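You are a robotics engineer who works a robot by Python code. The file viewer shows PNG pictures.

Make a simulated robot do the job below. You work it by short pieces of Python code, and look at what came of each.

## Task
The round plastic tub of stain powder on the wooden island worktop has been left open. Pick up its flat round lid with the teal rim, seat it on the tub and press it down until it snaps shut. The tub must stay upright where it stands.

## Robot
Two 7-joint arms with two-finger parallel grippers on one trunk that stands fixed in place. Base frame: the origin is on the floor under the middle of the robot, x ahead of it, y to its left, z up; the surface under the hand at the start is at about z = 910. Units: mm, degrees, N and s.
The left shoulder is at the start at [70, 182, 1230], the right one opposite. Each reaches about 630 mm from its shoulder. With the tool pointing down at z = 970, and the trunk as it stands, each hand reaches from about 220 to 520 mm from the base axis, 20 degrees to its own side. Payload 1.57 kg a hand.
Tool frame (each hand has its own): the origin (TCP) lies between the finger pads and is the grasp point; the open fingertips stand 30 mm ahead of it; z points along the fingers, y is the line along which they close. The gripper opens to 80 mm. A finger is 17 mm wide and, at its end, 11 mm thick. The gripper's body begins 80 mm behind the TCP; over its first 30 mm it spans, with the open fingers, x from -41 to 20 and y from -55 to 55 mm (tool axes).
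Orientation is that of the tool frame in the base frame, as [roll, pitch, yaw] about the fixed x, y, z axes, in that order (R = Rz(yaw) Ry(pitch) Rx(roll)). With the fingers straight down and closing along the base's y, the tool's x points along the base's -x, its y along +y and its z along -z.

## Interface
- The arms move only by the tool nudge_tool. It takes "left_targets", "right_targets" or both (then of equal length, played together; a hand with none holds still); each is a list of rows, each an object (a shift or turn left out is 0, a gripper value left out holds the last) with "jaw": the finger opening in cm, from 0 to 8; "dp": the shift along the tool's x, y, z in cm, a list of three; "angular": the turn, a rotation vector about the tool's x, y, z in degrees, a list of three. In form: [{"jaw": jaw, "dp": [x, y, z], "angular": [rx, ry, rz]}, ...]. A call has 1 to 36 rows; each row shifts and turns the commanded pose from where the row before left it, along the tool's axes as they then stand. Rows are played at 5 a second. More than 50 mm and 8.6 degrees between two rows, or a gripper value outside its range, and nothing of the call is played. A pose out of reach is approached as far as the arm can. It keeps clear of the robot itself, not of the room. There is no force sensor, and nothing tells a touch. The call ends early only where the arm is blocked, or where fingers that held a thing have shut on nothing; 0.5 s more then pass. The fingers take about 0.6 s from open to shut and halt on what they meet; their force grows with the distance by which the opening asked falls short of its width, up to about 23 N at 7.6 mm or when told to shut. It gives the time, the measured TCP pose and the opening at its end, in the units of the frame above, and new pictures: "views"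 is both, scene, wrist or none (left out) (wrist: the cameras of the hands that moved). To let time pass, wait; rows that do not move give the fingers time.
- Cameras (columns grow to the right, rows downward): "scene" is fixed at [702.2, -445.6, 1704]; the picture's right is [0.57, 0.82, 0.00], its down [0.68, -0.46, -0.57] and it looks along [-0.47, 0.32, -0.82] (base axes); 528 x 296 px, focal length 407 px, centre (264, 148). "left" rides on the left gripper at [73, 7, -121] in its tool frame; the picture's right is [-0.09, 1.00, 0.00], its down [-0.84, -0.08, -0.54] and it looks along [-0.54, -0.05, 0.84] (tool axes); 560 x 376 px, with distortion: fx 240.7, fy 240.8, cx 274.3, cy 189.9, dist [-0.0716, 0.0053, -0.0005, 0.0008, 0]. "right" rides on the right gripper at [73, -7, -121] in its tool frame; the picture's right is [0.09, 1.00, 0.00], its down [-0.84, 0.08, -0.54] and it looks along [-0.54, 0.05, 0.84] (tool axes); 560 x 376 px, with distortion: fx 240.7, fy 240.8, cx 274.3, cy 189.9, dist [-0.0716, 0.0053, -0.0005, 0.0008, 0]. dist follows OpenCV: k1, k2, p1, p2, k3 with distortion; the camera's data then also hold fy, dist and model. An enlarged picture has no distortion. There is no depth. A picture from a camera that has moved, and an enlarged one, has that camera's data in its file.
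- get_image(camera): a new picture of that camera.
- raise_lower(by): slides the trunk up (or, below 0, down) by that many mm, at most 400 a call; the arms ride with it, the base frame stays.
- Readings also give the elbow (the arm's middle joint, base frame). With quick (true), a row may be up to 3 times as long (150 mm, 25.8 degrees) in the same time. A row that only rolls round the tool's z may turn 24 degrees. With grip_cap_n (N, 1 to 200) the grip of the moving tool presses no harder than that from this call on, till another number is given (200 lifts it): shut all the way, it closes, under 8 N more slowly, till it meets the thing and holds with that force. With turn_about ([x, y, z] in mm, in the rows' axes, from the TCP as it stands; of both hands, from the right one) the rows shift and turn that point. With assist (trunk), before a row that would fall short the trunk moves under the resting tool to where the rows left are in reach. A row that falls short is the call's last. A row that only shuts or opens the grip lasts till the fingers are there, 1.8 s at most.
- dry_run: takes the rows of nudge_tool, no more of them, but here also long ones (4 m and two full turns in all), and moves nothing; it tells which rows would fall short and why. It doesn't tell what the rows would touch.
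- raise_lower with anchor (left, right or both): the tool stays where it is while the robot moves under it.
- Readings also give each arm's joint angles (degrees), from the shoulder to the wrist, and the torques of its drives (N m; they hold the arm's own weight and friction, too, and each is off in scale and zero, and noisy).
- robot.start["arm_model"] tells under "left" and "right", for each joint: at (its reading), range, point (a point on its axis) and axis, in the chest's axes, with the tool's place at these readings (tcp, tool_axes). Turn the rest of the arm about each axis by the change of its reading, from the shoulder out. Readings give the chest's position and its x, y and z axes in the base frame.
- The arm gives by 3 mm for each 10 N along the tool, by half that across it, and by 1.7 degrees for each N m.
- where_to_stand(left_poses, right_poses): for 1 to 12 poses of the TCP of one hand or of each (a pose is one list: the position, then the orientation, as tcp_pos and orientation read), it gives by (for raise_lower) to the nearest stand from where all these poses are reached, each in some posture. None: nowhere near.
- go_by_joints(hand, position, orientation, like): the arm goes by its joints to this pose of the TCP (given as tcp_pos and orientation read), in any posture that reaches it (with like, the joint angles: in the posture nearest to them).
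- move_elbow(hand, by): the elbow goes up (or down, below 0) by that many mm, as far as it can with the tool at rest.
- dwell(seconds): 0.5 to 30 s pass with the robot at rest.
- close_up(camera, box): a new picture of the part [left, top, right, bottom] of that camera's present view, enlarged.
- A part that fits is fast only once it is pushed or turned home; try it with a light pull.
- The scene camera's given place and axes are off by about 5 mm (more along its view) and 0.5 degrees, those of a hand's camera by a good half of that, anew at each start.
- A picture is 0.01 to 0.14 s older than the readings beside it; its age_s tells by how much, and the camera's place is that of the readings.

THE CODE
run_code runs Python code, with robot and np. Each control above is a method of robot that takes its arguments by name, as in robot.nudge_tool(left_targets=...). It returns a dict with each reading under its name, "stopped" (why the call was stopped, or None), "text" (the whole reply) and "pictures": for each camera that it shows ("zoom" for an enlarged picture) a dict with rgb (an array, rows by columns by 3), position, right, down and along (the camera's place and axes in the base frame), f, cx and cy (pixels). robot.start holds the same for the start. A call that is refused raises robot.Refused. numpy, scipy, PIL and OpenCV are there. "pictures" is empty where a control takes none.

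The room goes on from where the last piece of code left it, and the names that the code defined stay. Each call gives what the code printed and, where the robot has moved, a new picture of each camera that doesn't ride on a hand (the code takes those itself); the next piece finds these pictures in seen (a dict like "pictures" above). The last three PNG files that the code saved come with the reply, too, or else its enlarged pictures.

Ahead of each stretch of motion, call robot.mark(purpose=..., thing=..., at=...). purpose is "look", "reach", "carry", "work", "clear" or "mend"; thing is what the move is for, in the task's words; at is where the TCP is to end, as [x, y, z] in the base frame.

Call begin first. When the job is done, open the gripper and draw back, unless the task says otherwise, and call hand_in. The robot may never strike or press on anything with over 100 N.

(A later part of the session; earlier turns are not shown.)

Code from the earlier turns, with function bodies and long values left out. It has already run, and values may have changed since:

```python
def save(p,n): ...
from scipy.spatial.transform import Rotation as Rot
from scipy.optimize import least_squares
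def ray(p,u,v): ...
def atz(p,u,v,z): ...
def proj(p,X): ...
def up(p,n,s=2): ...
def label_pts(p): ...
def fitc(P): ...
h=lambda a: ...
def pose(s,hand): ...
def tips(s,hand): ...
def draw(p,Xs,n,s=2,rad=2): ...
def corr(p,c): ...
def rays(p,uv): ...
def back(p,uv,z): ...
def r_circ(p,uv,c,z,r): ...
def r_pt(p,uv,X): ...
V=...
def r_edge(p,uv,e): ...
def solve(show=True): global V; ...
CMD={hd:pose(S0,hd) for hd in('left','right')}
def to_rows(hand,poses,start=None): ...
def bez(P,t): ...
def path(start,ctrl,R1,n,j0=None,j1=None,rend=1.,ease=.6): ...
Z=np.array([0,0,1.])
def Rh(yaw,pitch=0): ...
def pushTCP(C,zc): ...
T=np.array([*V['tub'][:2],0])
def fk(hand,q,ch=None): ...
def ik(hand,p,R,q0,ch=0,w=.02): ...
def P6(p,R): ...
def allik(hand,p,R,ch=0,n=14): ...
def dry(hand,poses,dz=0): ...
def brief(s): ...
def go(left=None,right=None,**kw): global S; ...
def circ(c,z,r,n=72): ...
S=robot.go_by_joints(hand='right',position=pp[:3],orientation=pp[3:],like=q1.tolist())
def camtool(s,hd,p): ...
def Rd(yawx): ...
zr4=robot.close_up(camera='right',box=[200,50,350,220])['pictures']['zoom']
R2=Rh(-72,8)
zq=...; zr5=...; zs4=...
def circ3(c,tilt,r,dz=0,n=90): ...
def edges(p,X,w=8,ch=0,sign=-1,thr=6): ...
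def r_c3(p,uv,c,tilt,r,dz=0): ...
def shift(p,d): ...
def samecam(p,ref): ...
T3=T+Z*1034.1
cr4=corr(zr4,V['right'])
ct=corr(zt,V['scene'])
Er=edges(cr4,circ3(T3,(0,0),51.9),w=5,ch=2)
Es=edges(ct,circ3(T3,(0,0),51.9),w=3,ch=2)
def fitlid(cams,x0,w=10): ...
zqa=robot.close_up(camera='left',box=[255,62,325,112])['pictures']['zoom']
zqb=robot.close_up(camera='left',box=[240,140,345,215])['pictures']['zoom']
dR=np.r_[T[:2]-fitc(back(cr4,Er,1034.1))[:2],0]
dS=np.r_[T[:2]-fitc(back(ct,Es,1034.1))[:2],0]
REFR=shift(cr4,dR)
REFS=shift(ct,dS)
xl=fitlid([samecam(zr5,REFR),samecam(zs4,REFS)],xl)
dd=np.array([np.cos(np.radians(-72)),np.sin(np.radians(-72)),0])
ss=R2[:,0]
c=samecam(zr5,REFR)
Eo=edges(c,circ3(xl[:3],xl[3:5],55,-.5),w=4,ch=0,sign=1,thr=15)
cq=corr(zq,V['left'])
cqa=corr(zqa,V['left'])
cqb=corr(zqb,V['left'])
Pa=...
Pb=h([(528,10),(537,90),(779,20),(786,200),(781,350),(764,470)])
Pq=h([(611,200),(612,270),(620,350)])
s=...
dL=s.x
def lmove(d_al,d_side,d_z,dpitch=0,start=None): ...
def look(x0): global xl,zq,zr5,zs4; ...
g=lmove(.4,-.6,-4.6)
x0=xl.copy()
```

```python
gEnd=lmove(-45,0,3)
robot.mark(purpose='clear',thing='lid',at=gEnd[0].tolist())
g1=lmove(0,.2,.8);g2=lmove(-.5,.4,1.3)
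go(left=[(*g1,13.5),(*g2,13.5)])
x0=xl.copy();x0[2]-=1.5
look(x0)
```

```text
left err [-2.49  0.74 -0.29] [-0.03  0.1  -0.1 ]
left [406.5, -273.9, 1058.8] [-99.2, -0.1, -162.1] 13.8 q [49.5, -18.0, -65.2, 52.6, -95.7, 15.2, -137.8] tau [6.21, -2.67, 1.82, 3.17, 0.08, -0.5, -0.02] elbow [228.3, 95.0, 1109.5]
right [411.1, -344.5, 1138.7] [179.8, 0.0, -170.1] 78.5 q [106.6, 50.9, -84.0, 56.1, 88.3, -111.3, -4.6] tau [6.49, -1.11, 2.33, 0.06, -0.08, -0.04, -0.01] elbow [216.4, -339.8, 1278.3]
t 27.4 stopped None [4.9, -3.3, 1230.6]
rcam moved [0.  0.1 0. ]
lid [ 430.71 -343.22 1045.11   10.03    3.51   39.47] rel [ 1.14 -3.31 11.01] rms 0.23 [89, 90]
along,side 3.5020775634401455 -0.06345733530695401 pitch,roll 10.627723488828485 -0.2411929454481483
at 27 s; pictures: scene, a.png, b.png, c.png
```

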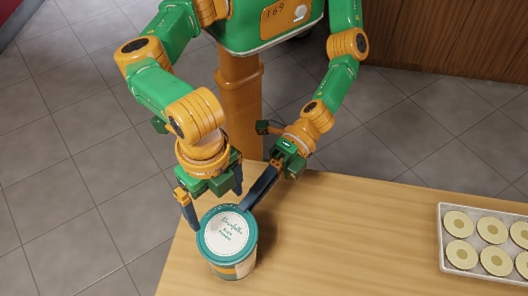

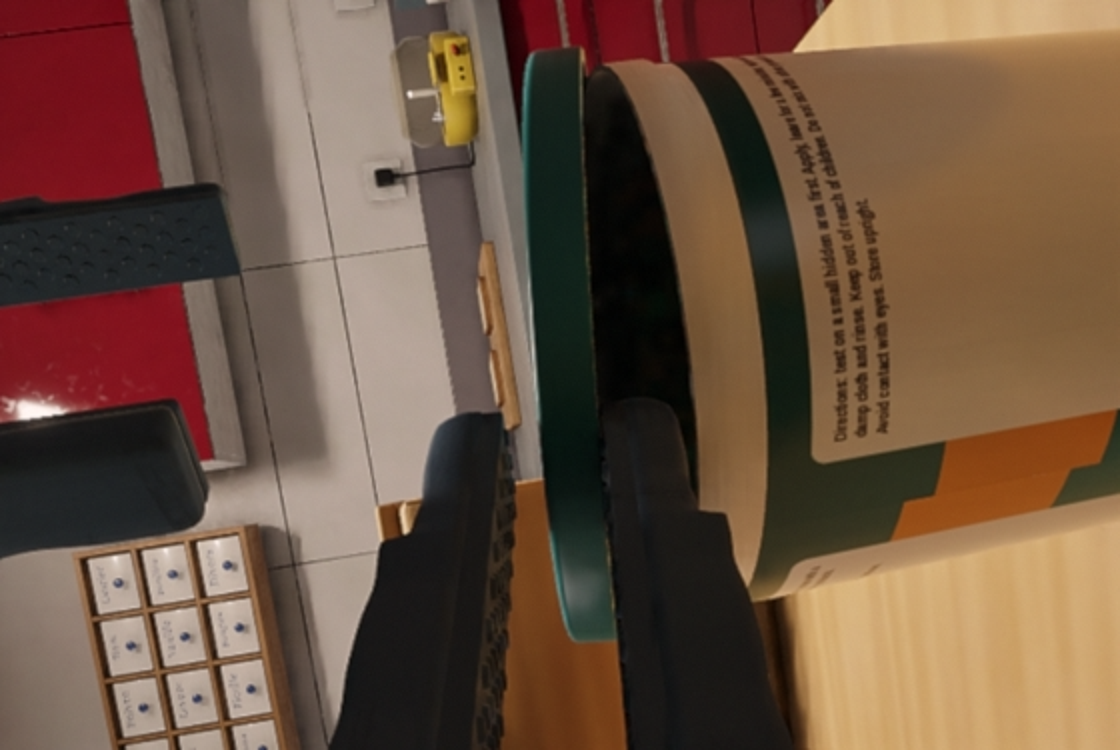

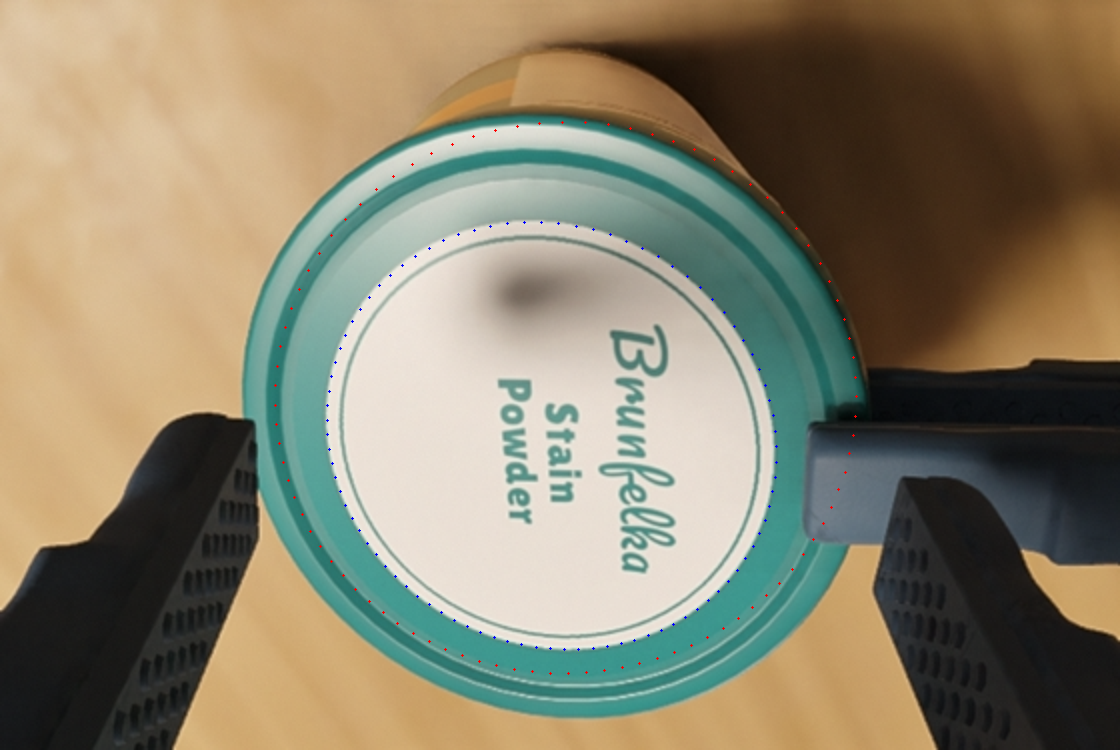

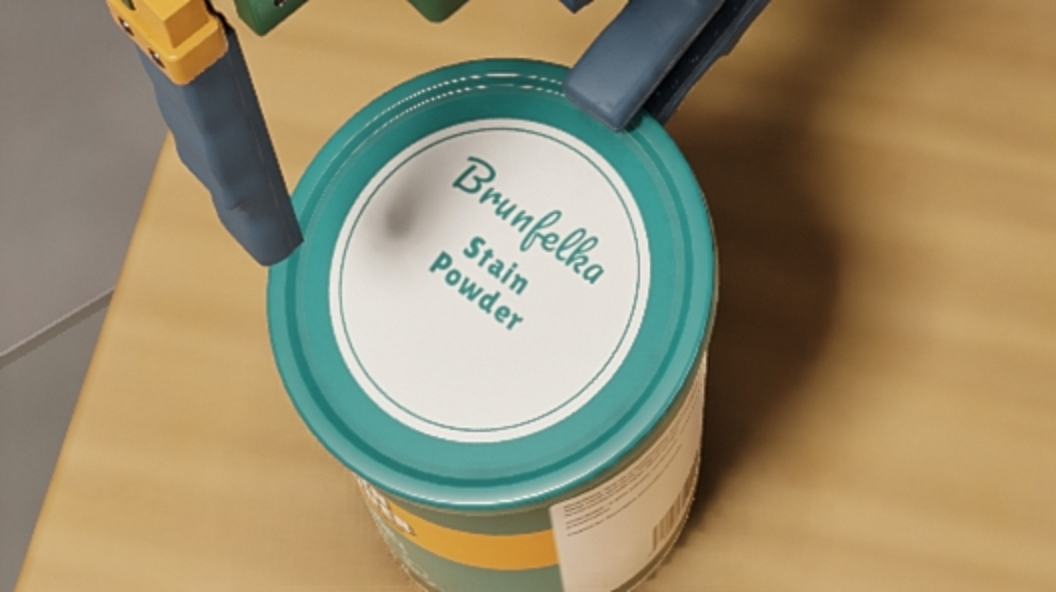

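```python
PL=[(*lmove(-d,0,z),13.5) for d,z in((2,.3),(4.5,.5),(7,.4),(9.5,0),(12,-.3),(15,-.5),(20,-.5),(28,-.5),(33,-.5))]
go(left=PL)
look([*(T3+Z*4),0,0,39.5])
```

```text
left err [-4.19  1.76  0.81] [-0.03  0.1  -0.1 ]
left [394.6, -241.5, 1059.4] [-99.2, -0.1, -162.1] 13.6 q [44.7, -7.5, -64.9, 70.9, -116.6, 18.4, -116.6] tau [5.24, -2.56, 2.68, 3.21, 0.08, -0.67, 0.0] elbow [227.2, 132.8, 1085.2]
right [411.1, -344.7, 1138.5] [179.8, 0.0, -170.1] 78.5 q [106.5, 50.9, -84.0, 55.9, 88.2, -111.3, -4.7] tau [6.58, -1.26, 2.55, 0.36, -0.04, -0.07, 0.04] elbow [216.4, -339.8, 1278.3]
t 29.8 stopped None [4.9, -3.2, 1230.6]
rcam moved [ 0.1 -0.2 -0.2]
lid [ 430.56 -341.94 1040.04    2.92    1.72   39.51] rel [ 1.   -2.03  5.94] rms 0.13 [90, 90]
along,side 2.2370462788200185 -0.3198673769297465 pitch,roll 3.3063919673408115 -0.7348099574286231
at 30 s; pictures: scene, a.png, b.png, c.png
```

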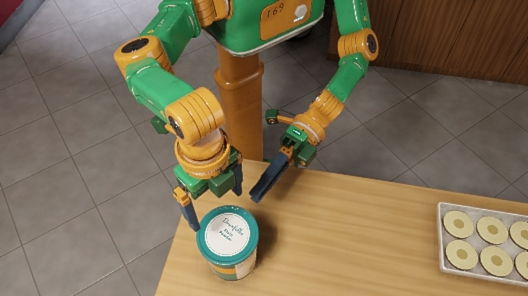

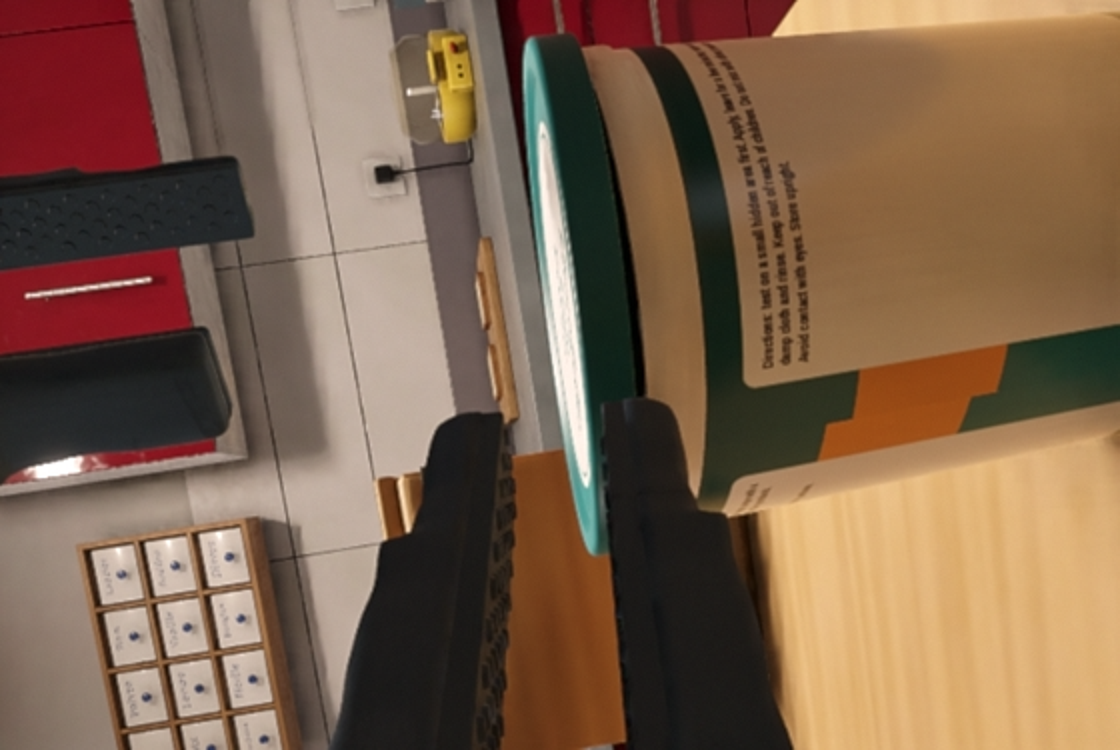

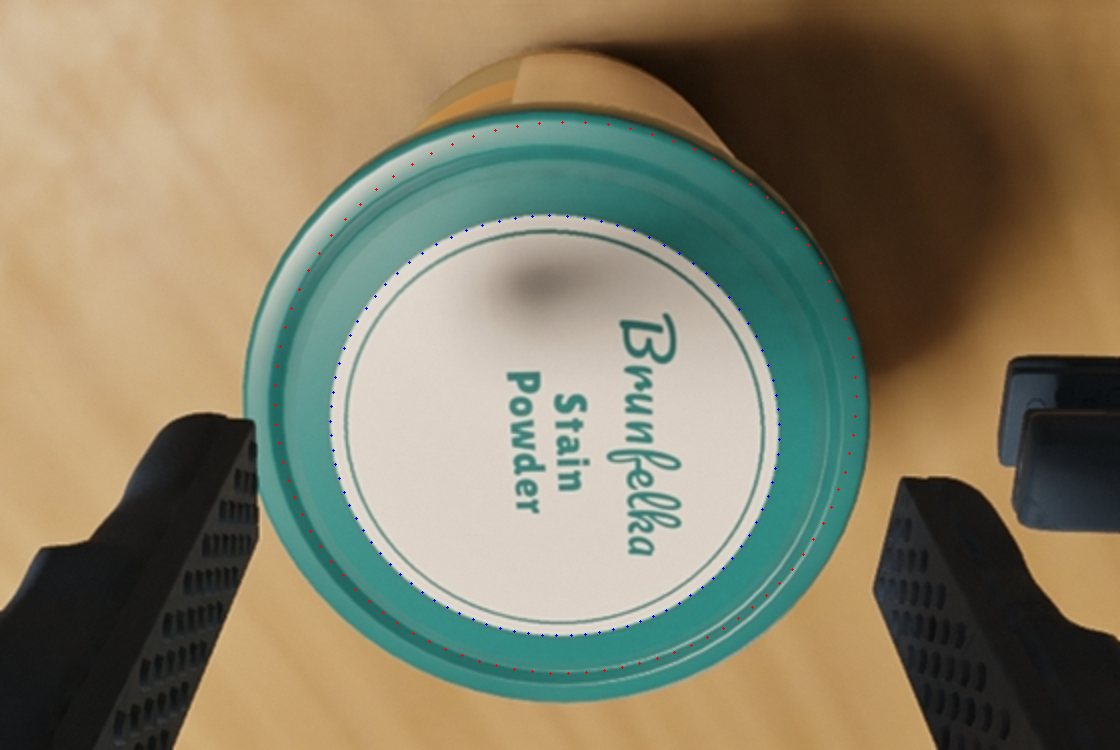

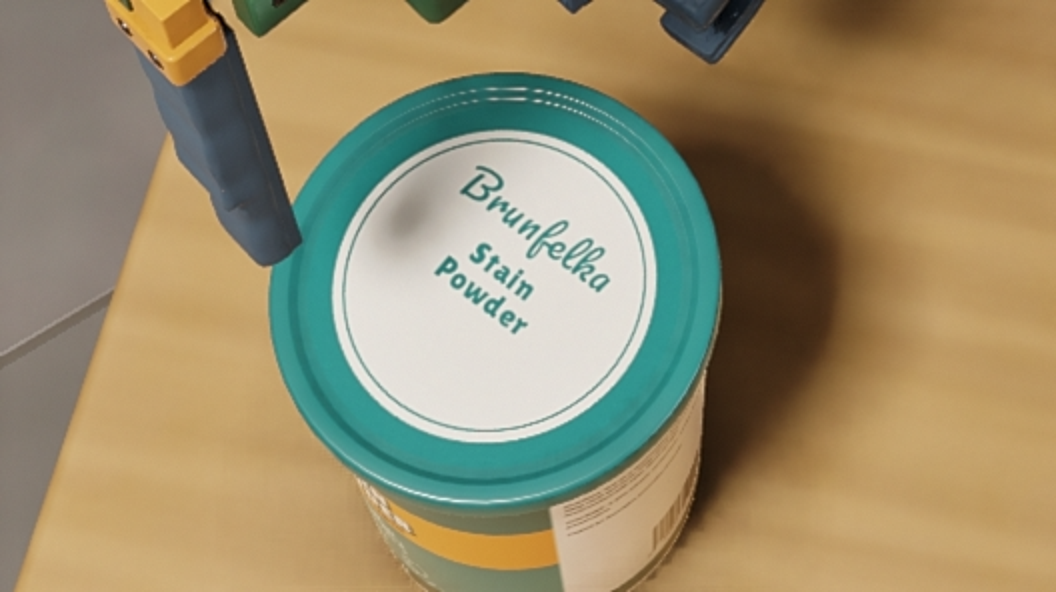

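```python
za=robot.close_up(camera='left',box=[255,60,325,110])['pictures']['zoom'];up(za,'a.png')
zb=robot.close_up(camera='left',box=[255,100,335,160])['pictures']['zoom'];up(zb,'b.png')
```

```text
at 30 s; pictures: a.png, b.png
```

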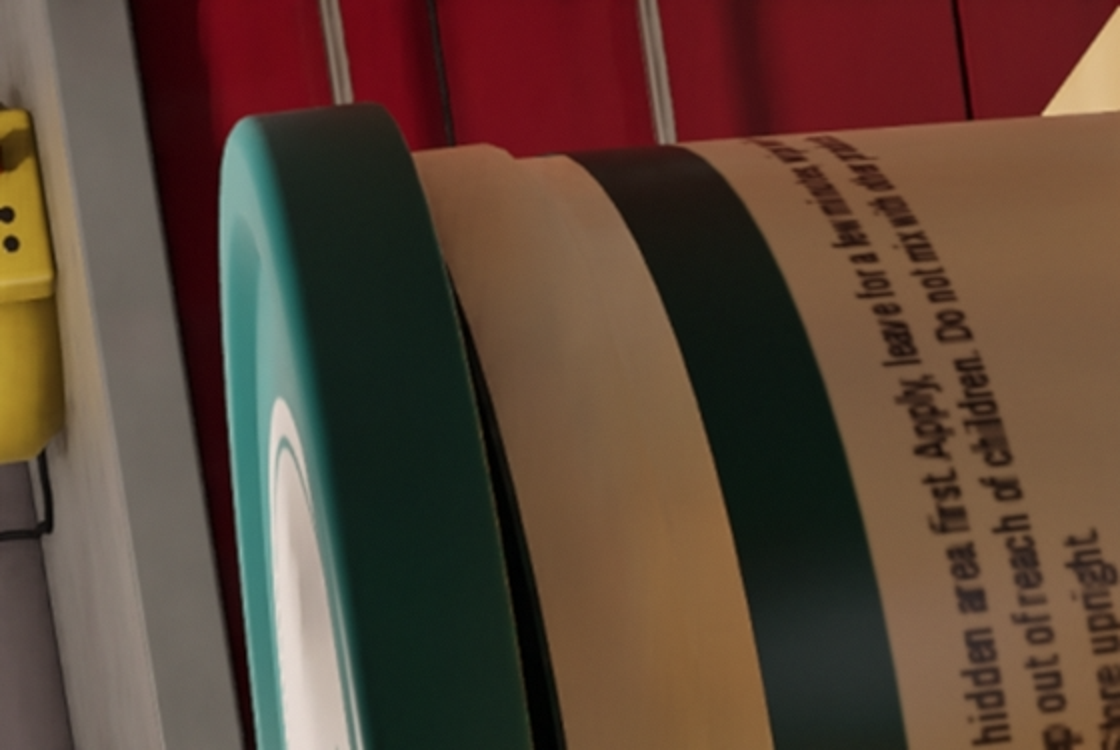

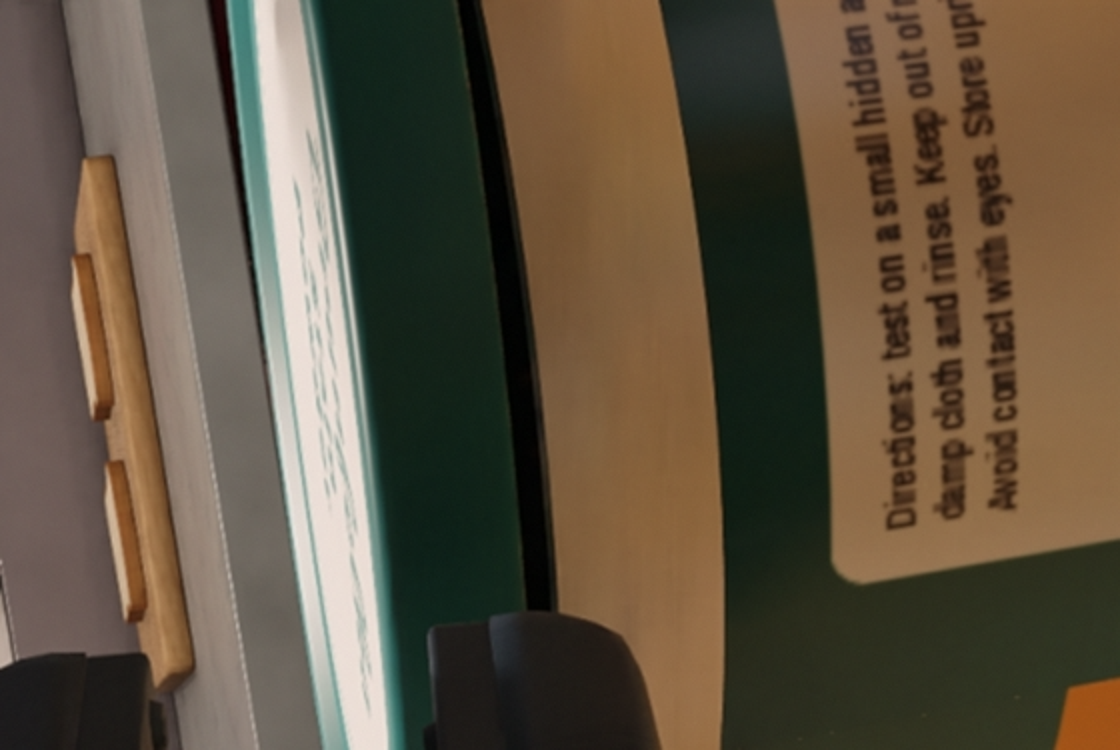

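```python
u=np.array([-.95,.31,0]);u/=np.linalg.norm(u)
RN=Rot.from_rotvec(np.cross(Z,u)*np.radians(10)).as_matrix()@Rd(198);print(RN)
cp=np.array([0,7+11.5,24])
def nTCP(al):return T+dd*al+Z*1035.5-RN@cp
N0=nTCP(63)
PR=path(CMD['right'],[N0+Z*55+dd*4,N0],RN,9,78.5,14,ease=1)
for q in PR:
    c=q[0]+q[1]@[0,q[2]/2+11.5,30];print(round((c-T)@dd),round(c[2]),end=' | ')
t=dry('right',PR+[(nTCP(55),RN),(nTCP(56)+Z*22,RN),(T+Z*1080,Rd(198)),(T+Z*1050,Rd(198))]);print(t)
if t.startswith('every'):
    robot.mark(purpose='reach',thing='lid',at=N0.tolist())
    go(right=PR,views='wrist')
    zr6=robot.close_up(camera='right',box=[250,40,480,230])['pictures']['zoom']
    draw(corr(zr6,V['right']),[circ3(xl[:3],xl[3:5],xl[5]),tips(S,'right')],'a.png',rad=1)
    zs5=robot.close_up(camera='scene',box=[175,195,272,290])['pictures']['zoom'];draw(samecam(zs5,REFS),[circ3(xl[:3],xl[3:5],xl[5]),tips(S,'right')],'b.png',rad=1)
    zq=robot.close_up(camera='left',box=[230,60,330,190])['pictures']['zoom'];up(zq,'c.png')
```

```text
[[-0.94 -0.3   0.17]
 [-0.31  0.95 -0.05]
 [-0.14 -0.1  -0.98]]
-46 1108 | -27 1103 | -2 1095 | 23 1083 | 45 1070 | 59 1056 | 63 1043 | 64 1033 | 64 1030 | every row is in reach
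right err [-0.73 -1.22  0.27] [ 0.1  0.1 -0. ]
left [394.4, -241.5, 1059.7] [-99.0, 0.1, -162.2] 13.6 q [44.7, -7.4, -64.9, 71.0, -116.5, 18.4, -116.6] tau [5.54, -2.7, 2.43, 3.02, 0.06, -0.71, 0.01] elbow [227.2, 134.4, 1084.2]
right [449.9, -417.3, 1061.3] [-174.2, 8.0, -161.6] 14.1 q [93.7, 51.8, -82.7, 39.9, 82.5, -88.4, -30.2] tau [6.64, -0.57, 2.25, 0.16, -0.04, 0.12, -0.03] elbow [223.4, -340.8, 1241.5]
t 32.5 stopped None [4.9, -3.3, 1230.6]
at 32 s; pictures: scene, a.png, b.png, c.png
```

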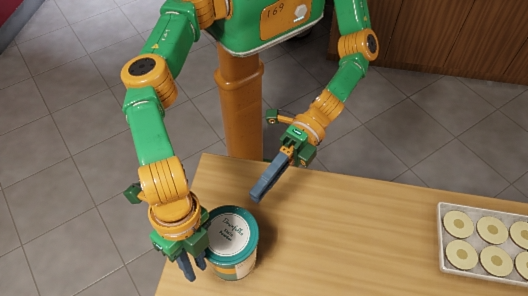

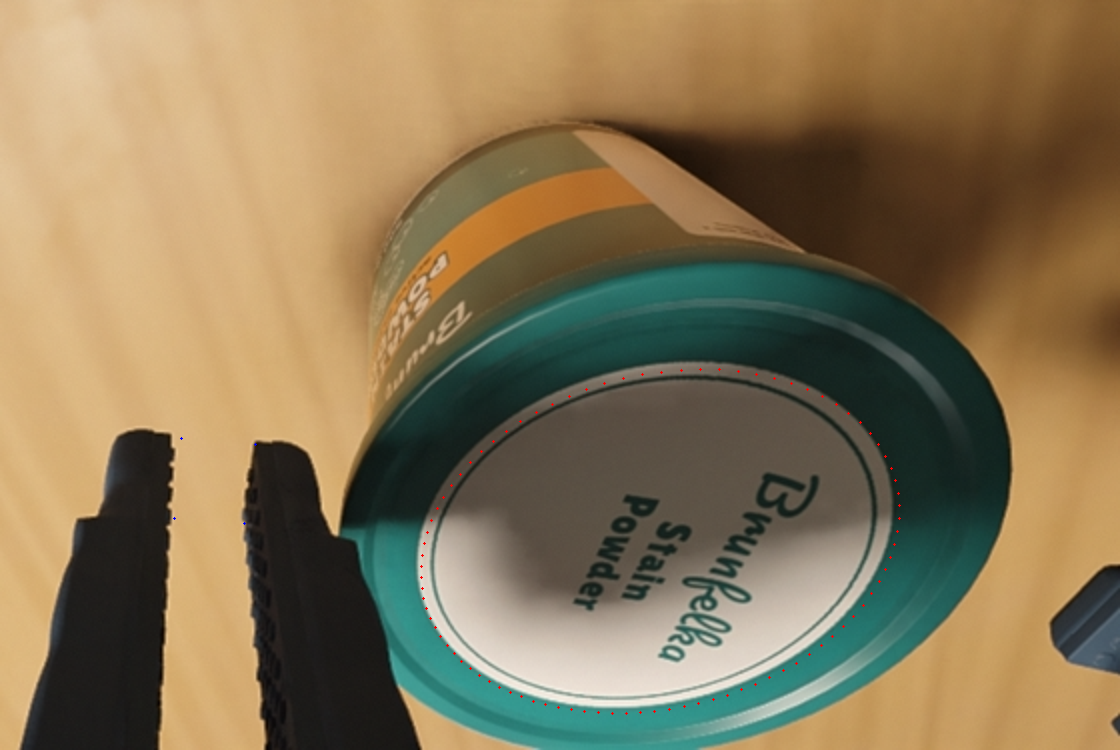

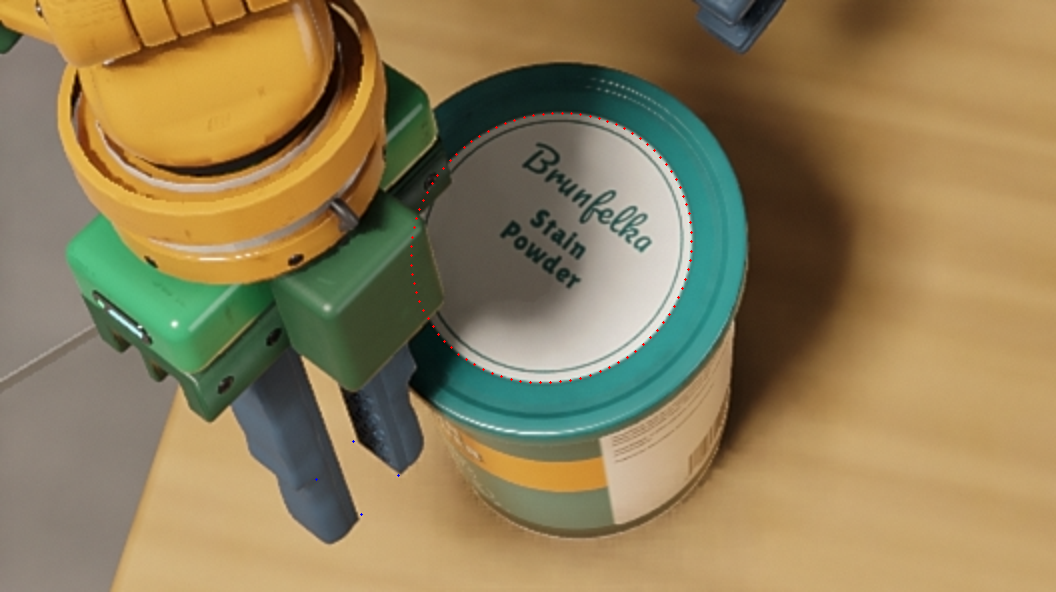

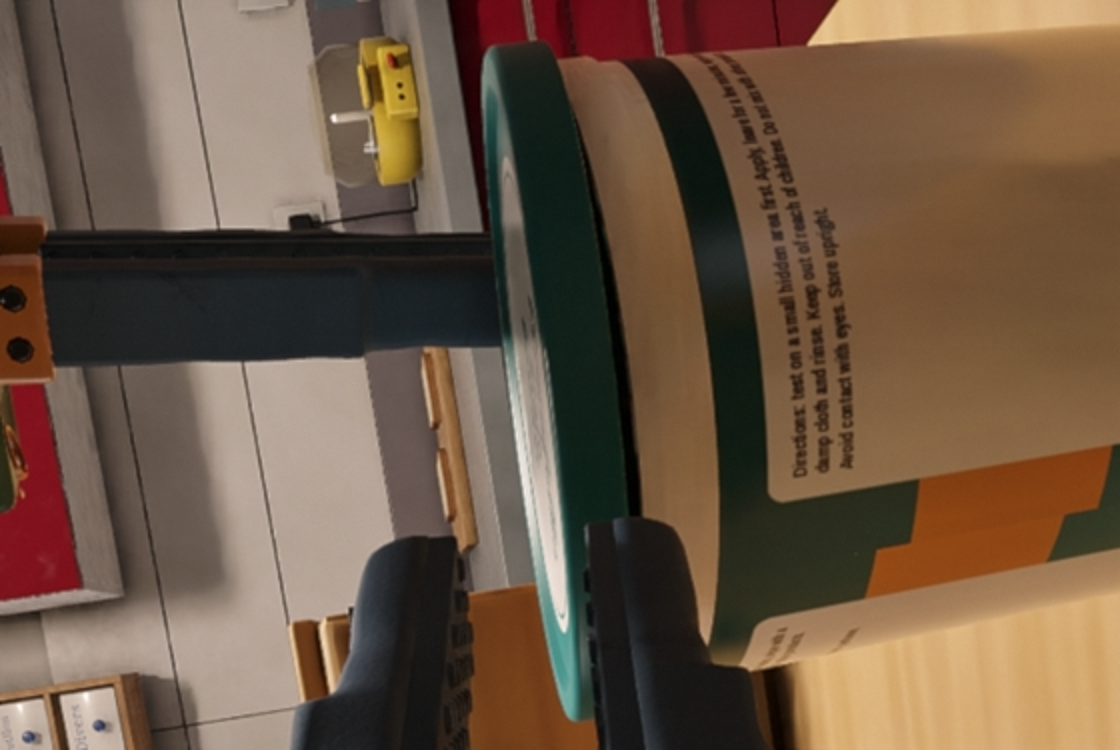

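```python
N1=nTCP(57)
robot.mark(purpose='work',thing='lid',at=N1.tolist())
go(right=path(CMD['right'],[N1],RN,4))
def look2():
    global zr6,zs5,zq
    zr6=robot.close_up(camera='right',box=[250,40,480,230])['pictures']['zoom'];up(zr6,'a.png')
    zs5=robot.close_up(camera='scene',box=[175,195,272,290])['pictures']['zoom'];draw(samecam(zs5,REFS),[circ3(xl[:3],xl[3:5],xl[5])],'b.png',rad=1)
    zq=robot.close_up(camera='left',box=[230,60,330,190])['pictures']['zoom'];up(zq,'c.png')
look2()
```

```text
right err [-0.97 -0.83  1.17] [ 0.1  0.1 -0. ]
left [394.4, -241.5, 1059.6] [-99.0, 0.1, -162.2] 13.6 q [44.7, -7.4, -64.9, 71.0, -116.5, 18.4, -116.6] tau [5.54, -2.71, 2.44, 3.08, 0.1, -0.72, -0.02] elbow [227.2, 134.4, 1084.2]
right [447.8, -411.2, 1062.2] [-174.2, 8.0, -161.6] 14.1 q [93.3, 53.8, -82.5, 45.4, 82.5, -88.7, -26.8] tau [7.06, -0.52, 2.28, -0.04, -0.05, 0.07, -0.01] elbow [217.0, -345.5, 1242.9]
t 33.6 stopped None [4.8, -3.4, 1230.6]
at 34 s; pictures: scene, a.png, b.png, c.png
```

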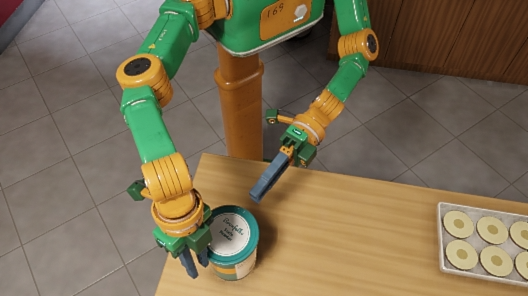

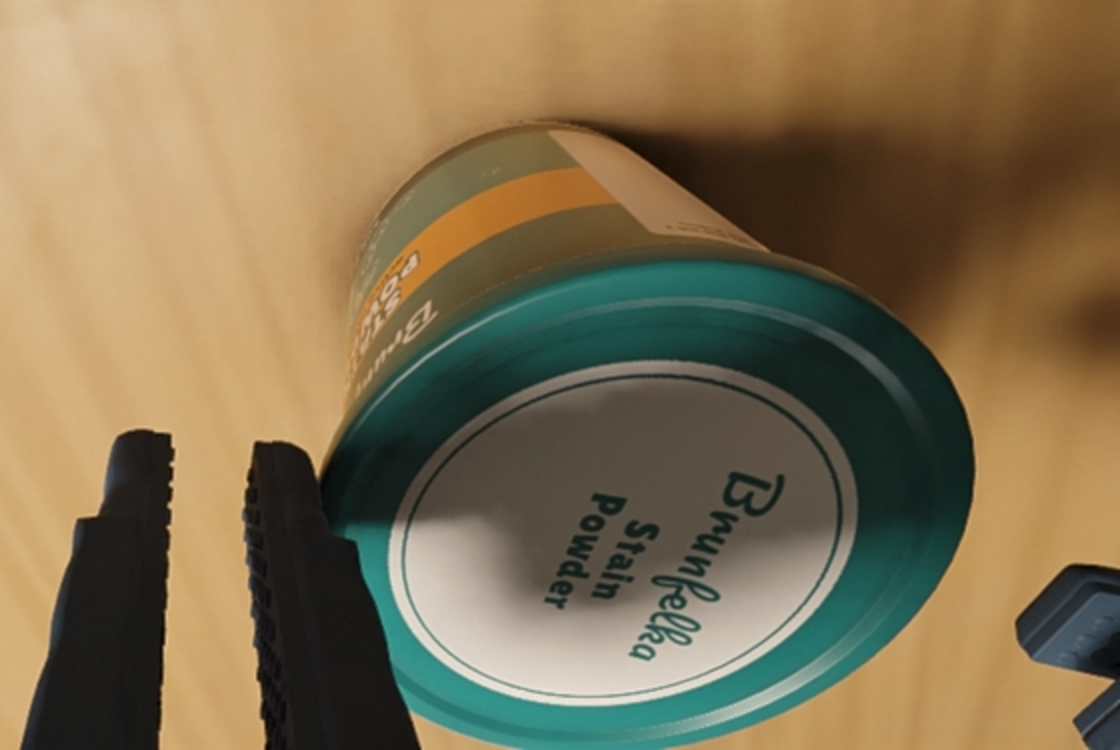

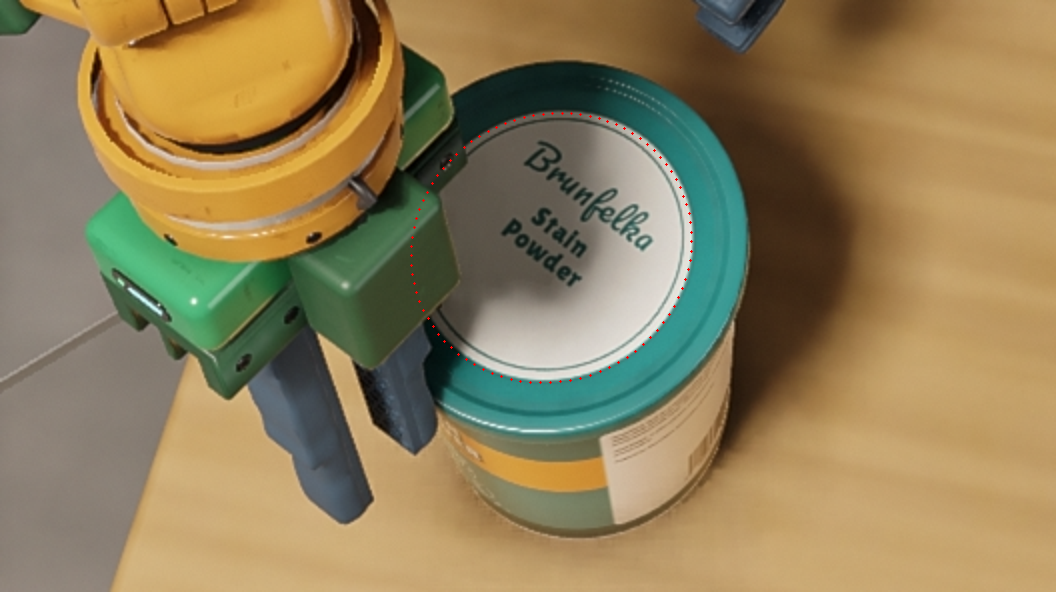

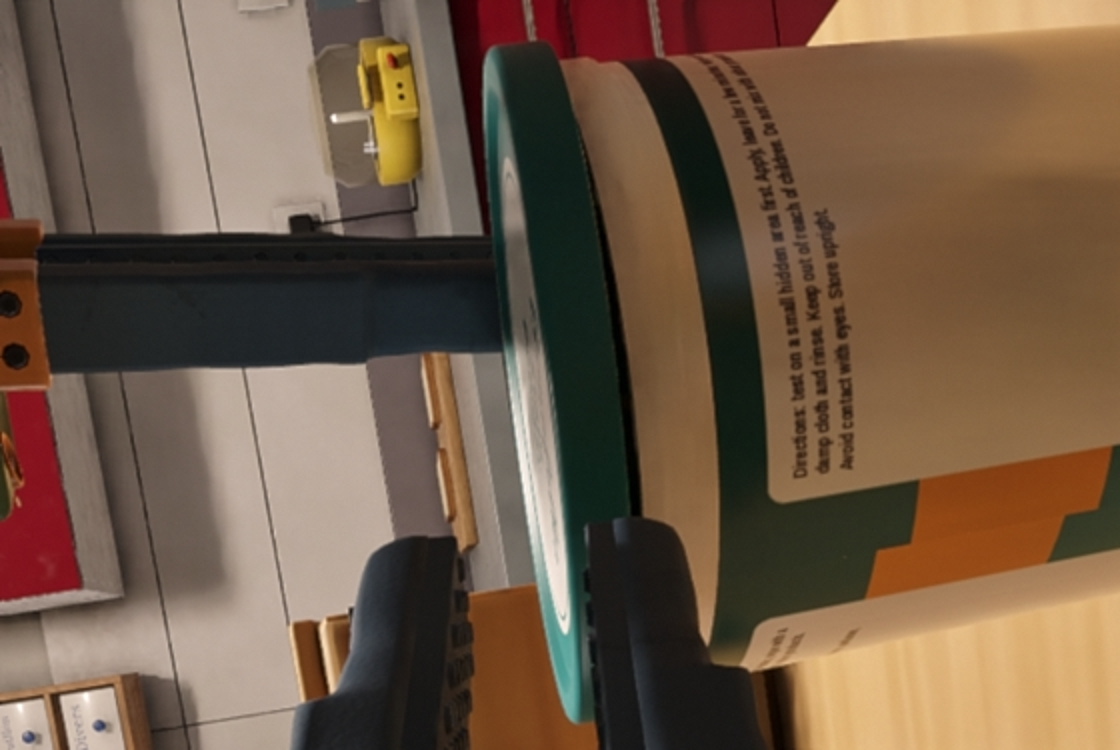

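```python
N2=nTCP(55)
go(right=path(CMD['right'],[N2],RN,2))
look2()
```

```text
right err [ 0.74 -0.73  1.17] [ 0.1  0.1 -0. ]
left [394.6, -241.6, 1059.6] [-99.1, 0.0, -162.2] 13.6 q [44.7, -7.4, -64.9, 71.0, -116.5, 18.3, -116.6] tau [5.43, -2.7, 2.42, 3.1, 0.09, -0.73, -0.03] elbow [227.2, 134.4, 1084.2]
right [448.9, -409.2, 1062.2] [-174.2, 8.0, -161.6] 14.0 q [93.2, 54.1, -82.4, 46.7, 82.5, -88.8, -25.9] tau [5.82, 0.09, 2.25, 0.59, 0.18, -0.19, 0.01] elbow [215.9, -345.6, 1242.7]
t 34.2 stopped None [5.1, -3.5, 1230.6]
at 34 s; pictures: scene, a.png, b.png, c.png
```

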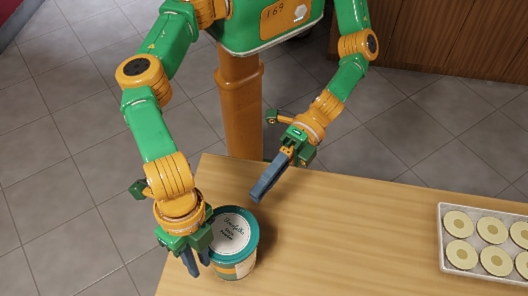

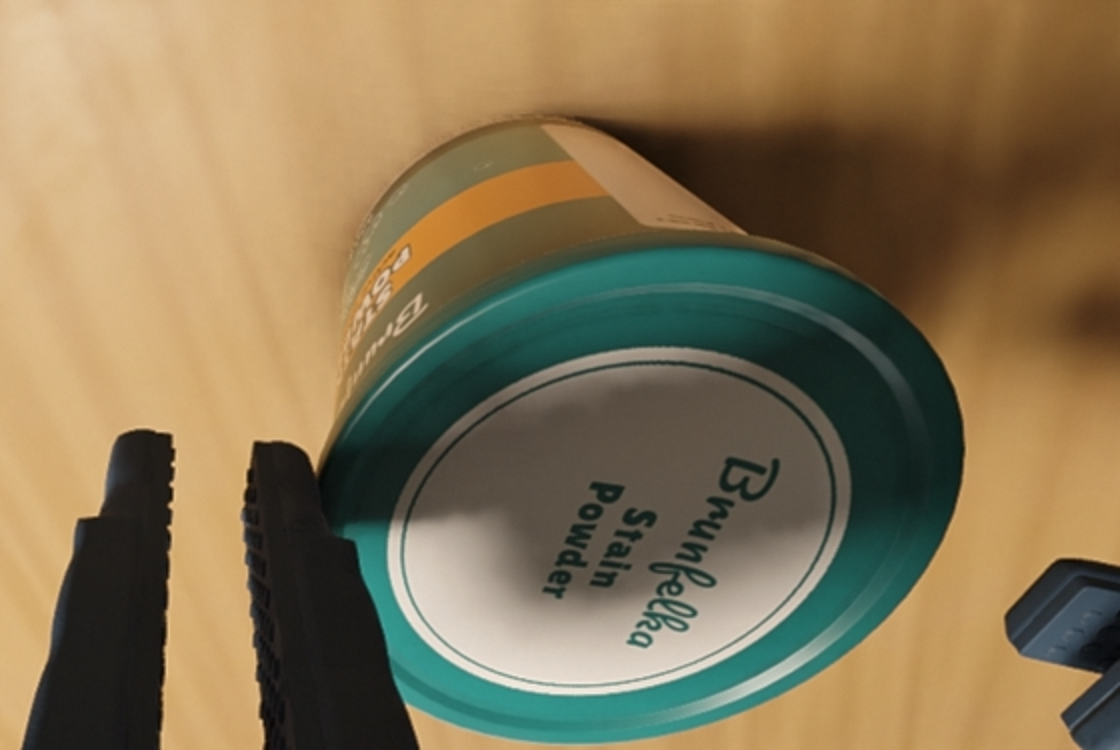

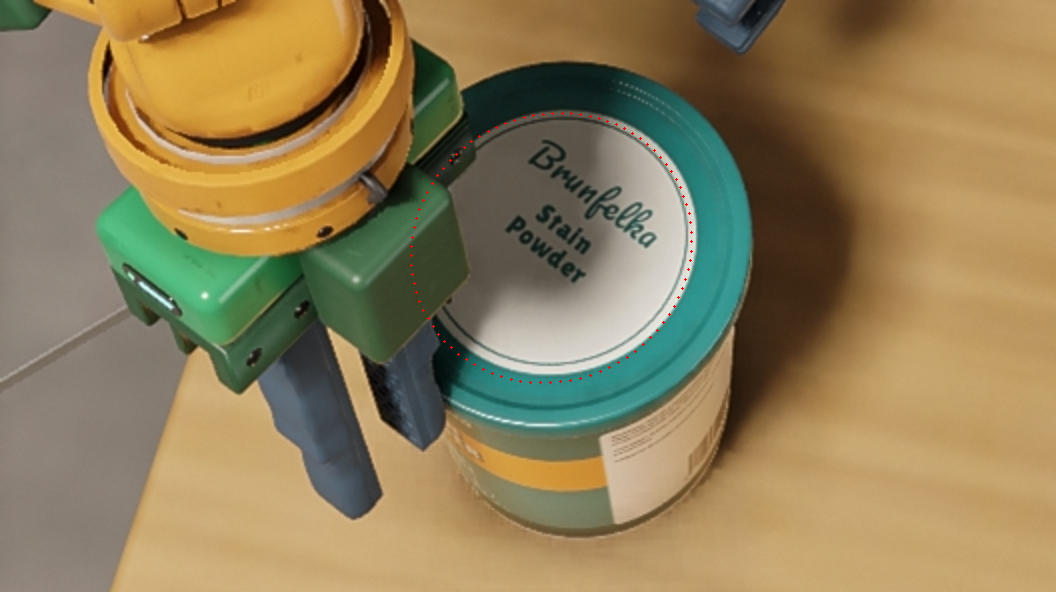

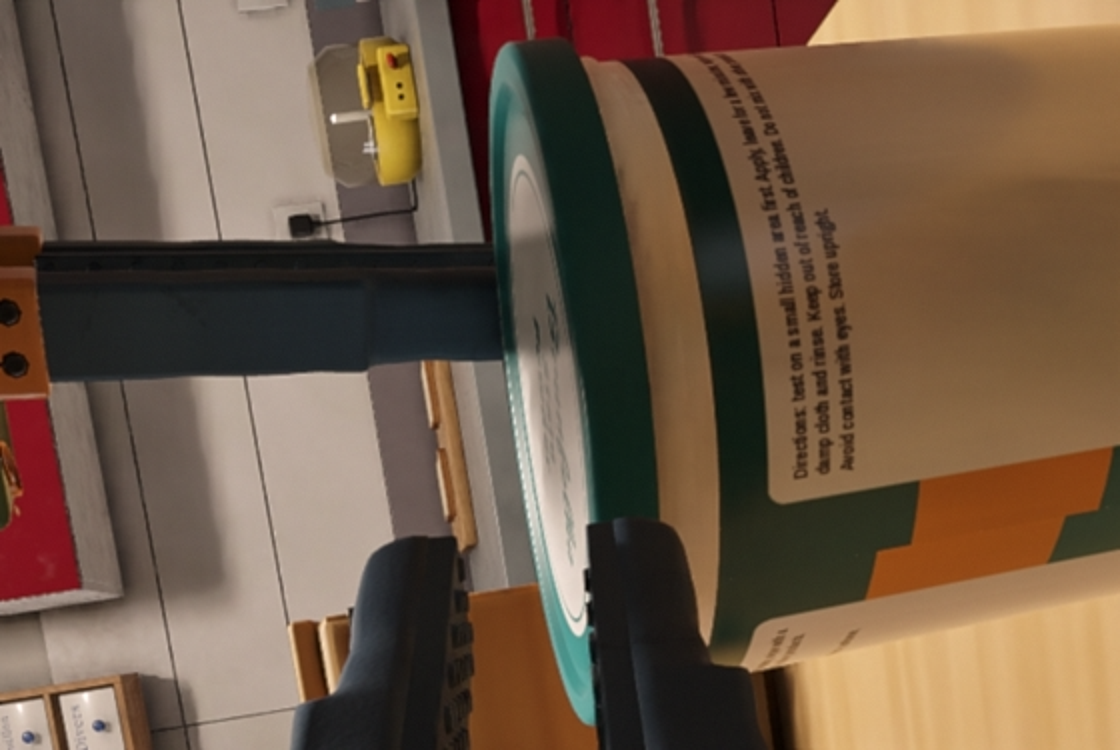

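```python
RP=Rd(198);P0=T+Z*(1039+30+6)
PR=path(CMD['right'],[N2+dd*10+Z*30,T+dd*10+Z*1100,P0],RP,9,14,20,ease=.8)
for q in PR:
    F=np.array([q[0]+q[1]@[x,y,30] for x in(-8.5,8.5) for y in(-q[2]/2-11,q[2]/2+11)]);print(round(((F-T)@dd).min()),round(F[:,2].min()),end=' | ')
print(dry('right',PR+[(P0-Z*22,RP)]))
robot.mark(purpose='reach',thing='lid',at=P0.tolist())
go(right=PR)
Spre=S
def look3():
    global zr7,zs6,zq,za
    zr7=robot.close_up(camera='right',box=[170,50,390,260])['pictures']['zoom'];draw(corr(zr7,V['right']),[circ3(T3+Z*4.3,(0,0),39.4),tips(S,'right')],'a.png',rad=1)
    zs6=robot.close_up(camera='scene',box=[185,205,272,290])['pictures']['zoom'];draw(samecam(zs6,REFS),[circ3(T3+Z*4.3,(0,0),39.4)],'b.png',rad=1)
    zq=robot.close_up(camera='left',box=[230,60,330,190])['pictures']['zoom'];up(zq,'c.png')
    za=robot.close_up(camera='left',box=[255,60,325,110])['pictures']['zoom']
look3();zq_pre,za_pre,zs_pre=zq,za,zs6
```

```text
57 1033 | 55 1040 | 47 1049 | 33 1055 | 15 1058 | -1 1057 | -13 1053 | -19 1048 | -21 1045 | every row is in reach
right err [ 1.24 -0.39 -1.2 ] [ 0.06  0.13 -0.1 ]
left [395.0, -241.5, 1059.6] [-99.1, 0.0, -162.2] 13.6 q [44.9, -7.5, -65.2, 70.5, -115.8, 18.0, -117.2] tau [5.18, -2.59, 2.47, 3.24, 0.07, -0.7, 0.0] elbow [230.0, 133.2, 1086.7]
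right [430.8, -340.3, 1073.8] [179.9, -0.1, -162.1] 20.2 q [96.6, 50.0, -85.7, 55.6, 88.2, -100.1, -12.3] tau [6.99, -0.99, 2.57, -0.21, 0.02, -0.18, -0.03] elbow [221.8, -335.6, 1252.2]
t 36.4 stopped None [3.0, -2.5, 1231.7]
at 36 s; pictures: scene, a.png, b.png, c.png
```

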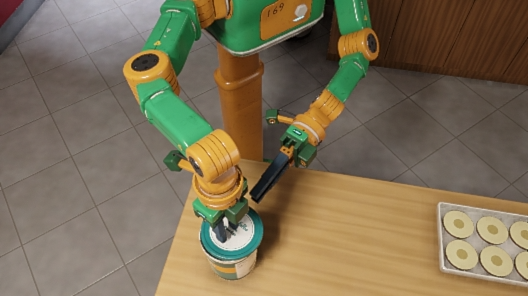

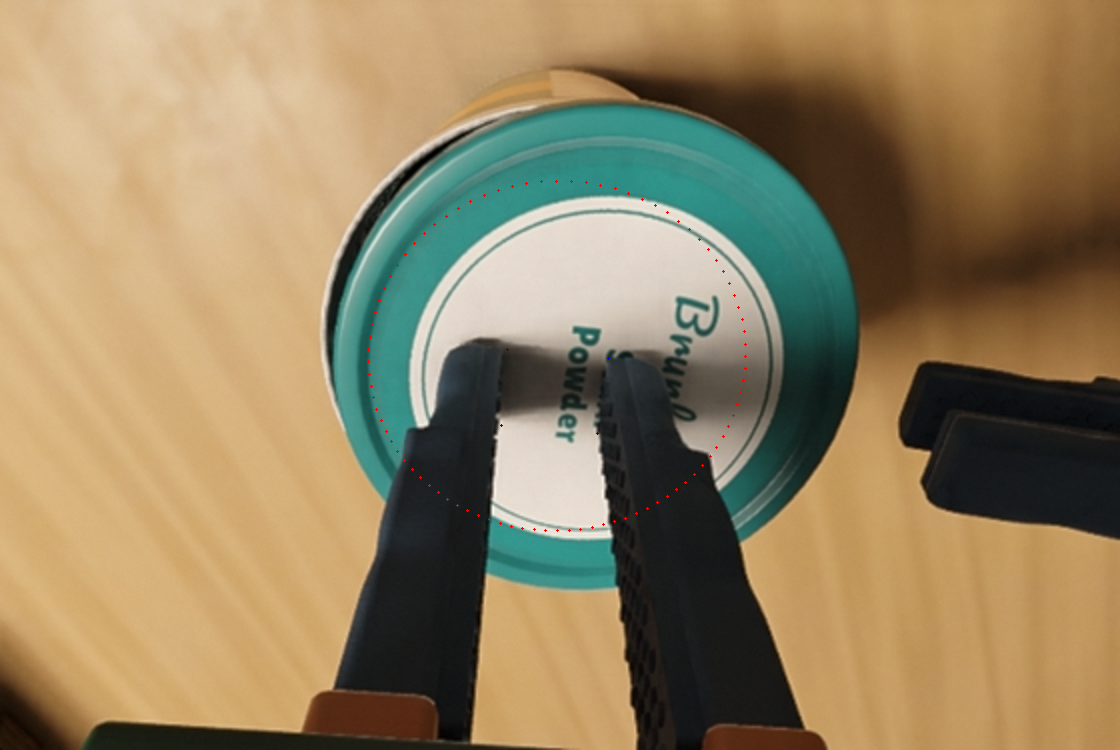

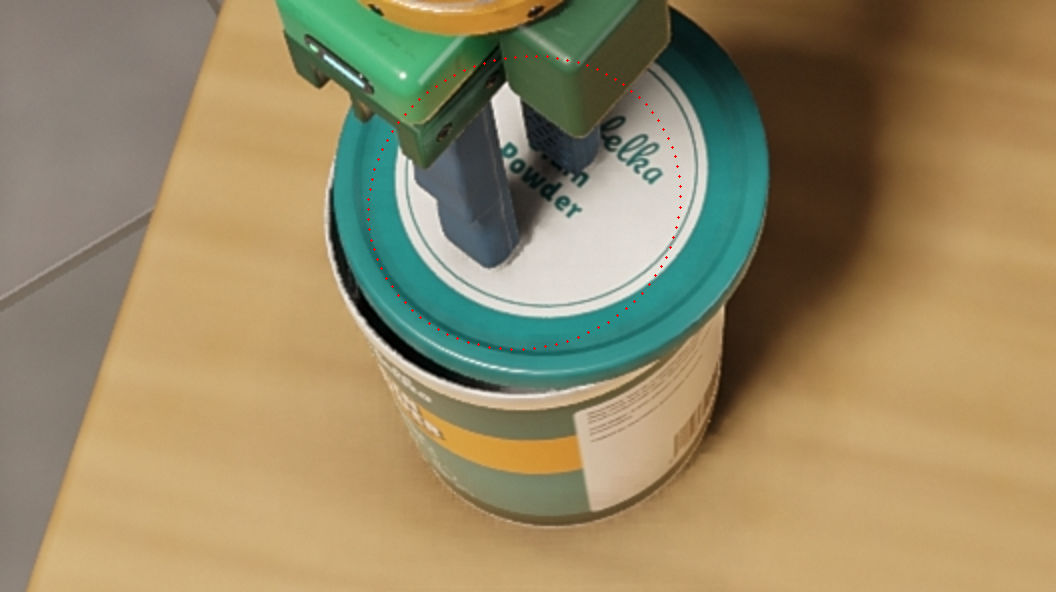

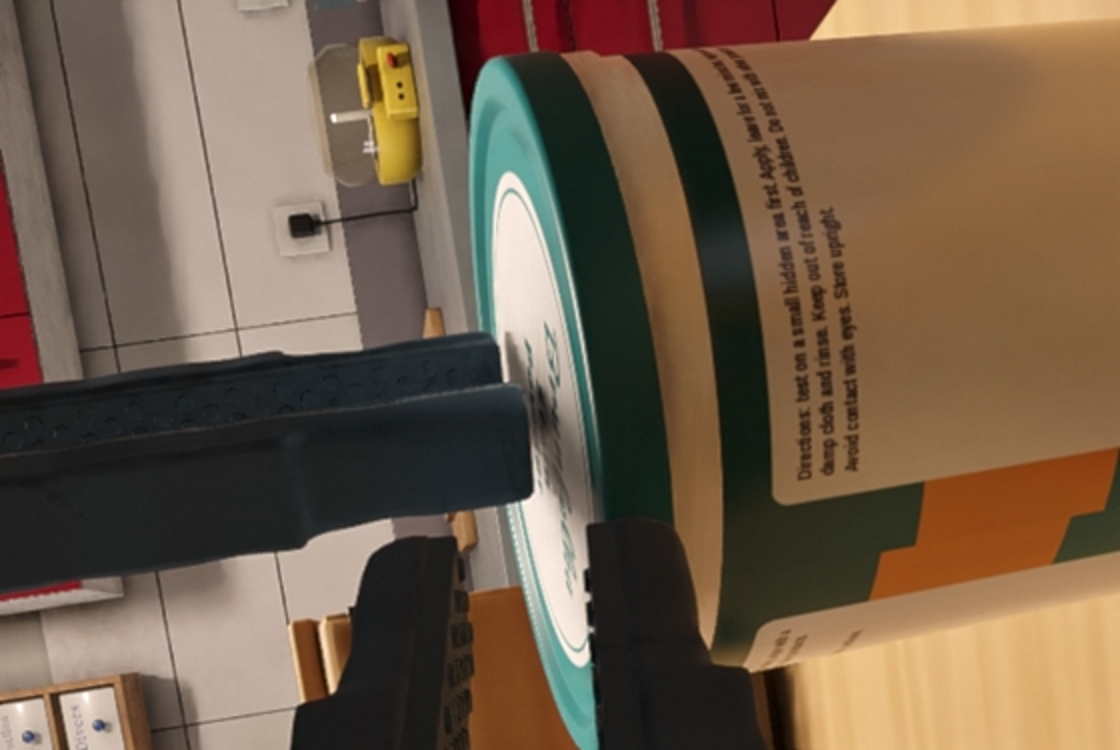

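```python
c7=corr(zr7,V['right']);c6=samecam(zs6,REFS)
Rim7=h([(321,330),(328,275),(352,222),(385,178),(425,142),(470,119),(326,380)])
Rim6=h([(324,215),(332,275),(360,325),(410,369),(470,391),(530,395)])
print(r_c3(c7,Rim7,T3,(0,0),51.95),r_c3(c6,Rim6,T3,(0,0),51.95))
x0=np.array([*(T3-dd*8.5-ss*2+Z*5),-3,-1,39.4])
xl=fitlid([c7,c6],x0,w=8)
print('along,side',(xl[:3]-T3)@dd,(xl[:3]-T3)@ss,'pitch,roll',-xl[3:5]@ss[:2],xl[3:5]@dd[:2])
draw(c7,[circ3(T3,(0,0),51.95),circ3(xl[:3],xl[3:5],xl[5]),tips(S,'left')],'a.png',rad=1)
draw(c6,[circ3(T3,(0,0),51.95),circ3(xl[:3],xl[3:5],xl[5])],'b.png',rad=1)
F=tips(S,'left')-T3;print(np.c_[F@dd,F@ss,F[:,2]])
```

```text
[-1.91 -1.46 -1.39 -0.99 -0.3  -0.11 -2.06] [-0.88 -0.88 -1.39 -1.71 -2.27 -2.38]
lid [ 427.95 -330.97 1039.95   -3.65   -0.89   39.2 ] rel [-1.62  8.94  5.85] rms 0.42 [71, 60]
along,side -8.998370211311487 -1.2245616281182907 pitch,roll -3.75009690892853 -0.2812565508603481
[[-73.61  11.07  27.47]
 [-73.55  -5.93  27.47]
 [-75.76  11.06  14.04]
 [-75.7   -5.94  14.04]]
at 36 s; pictures: a.png, b.png
```

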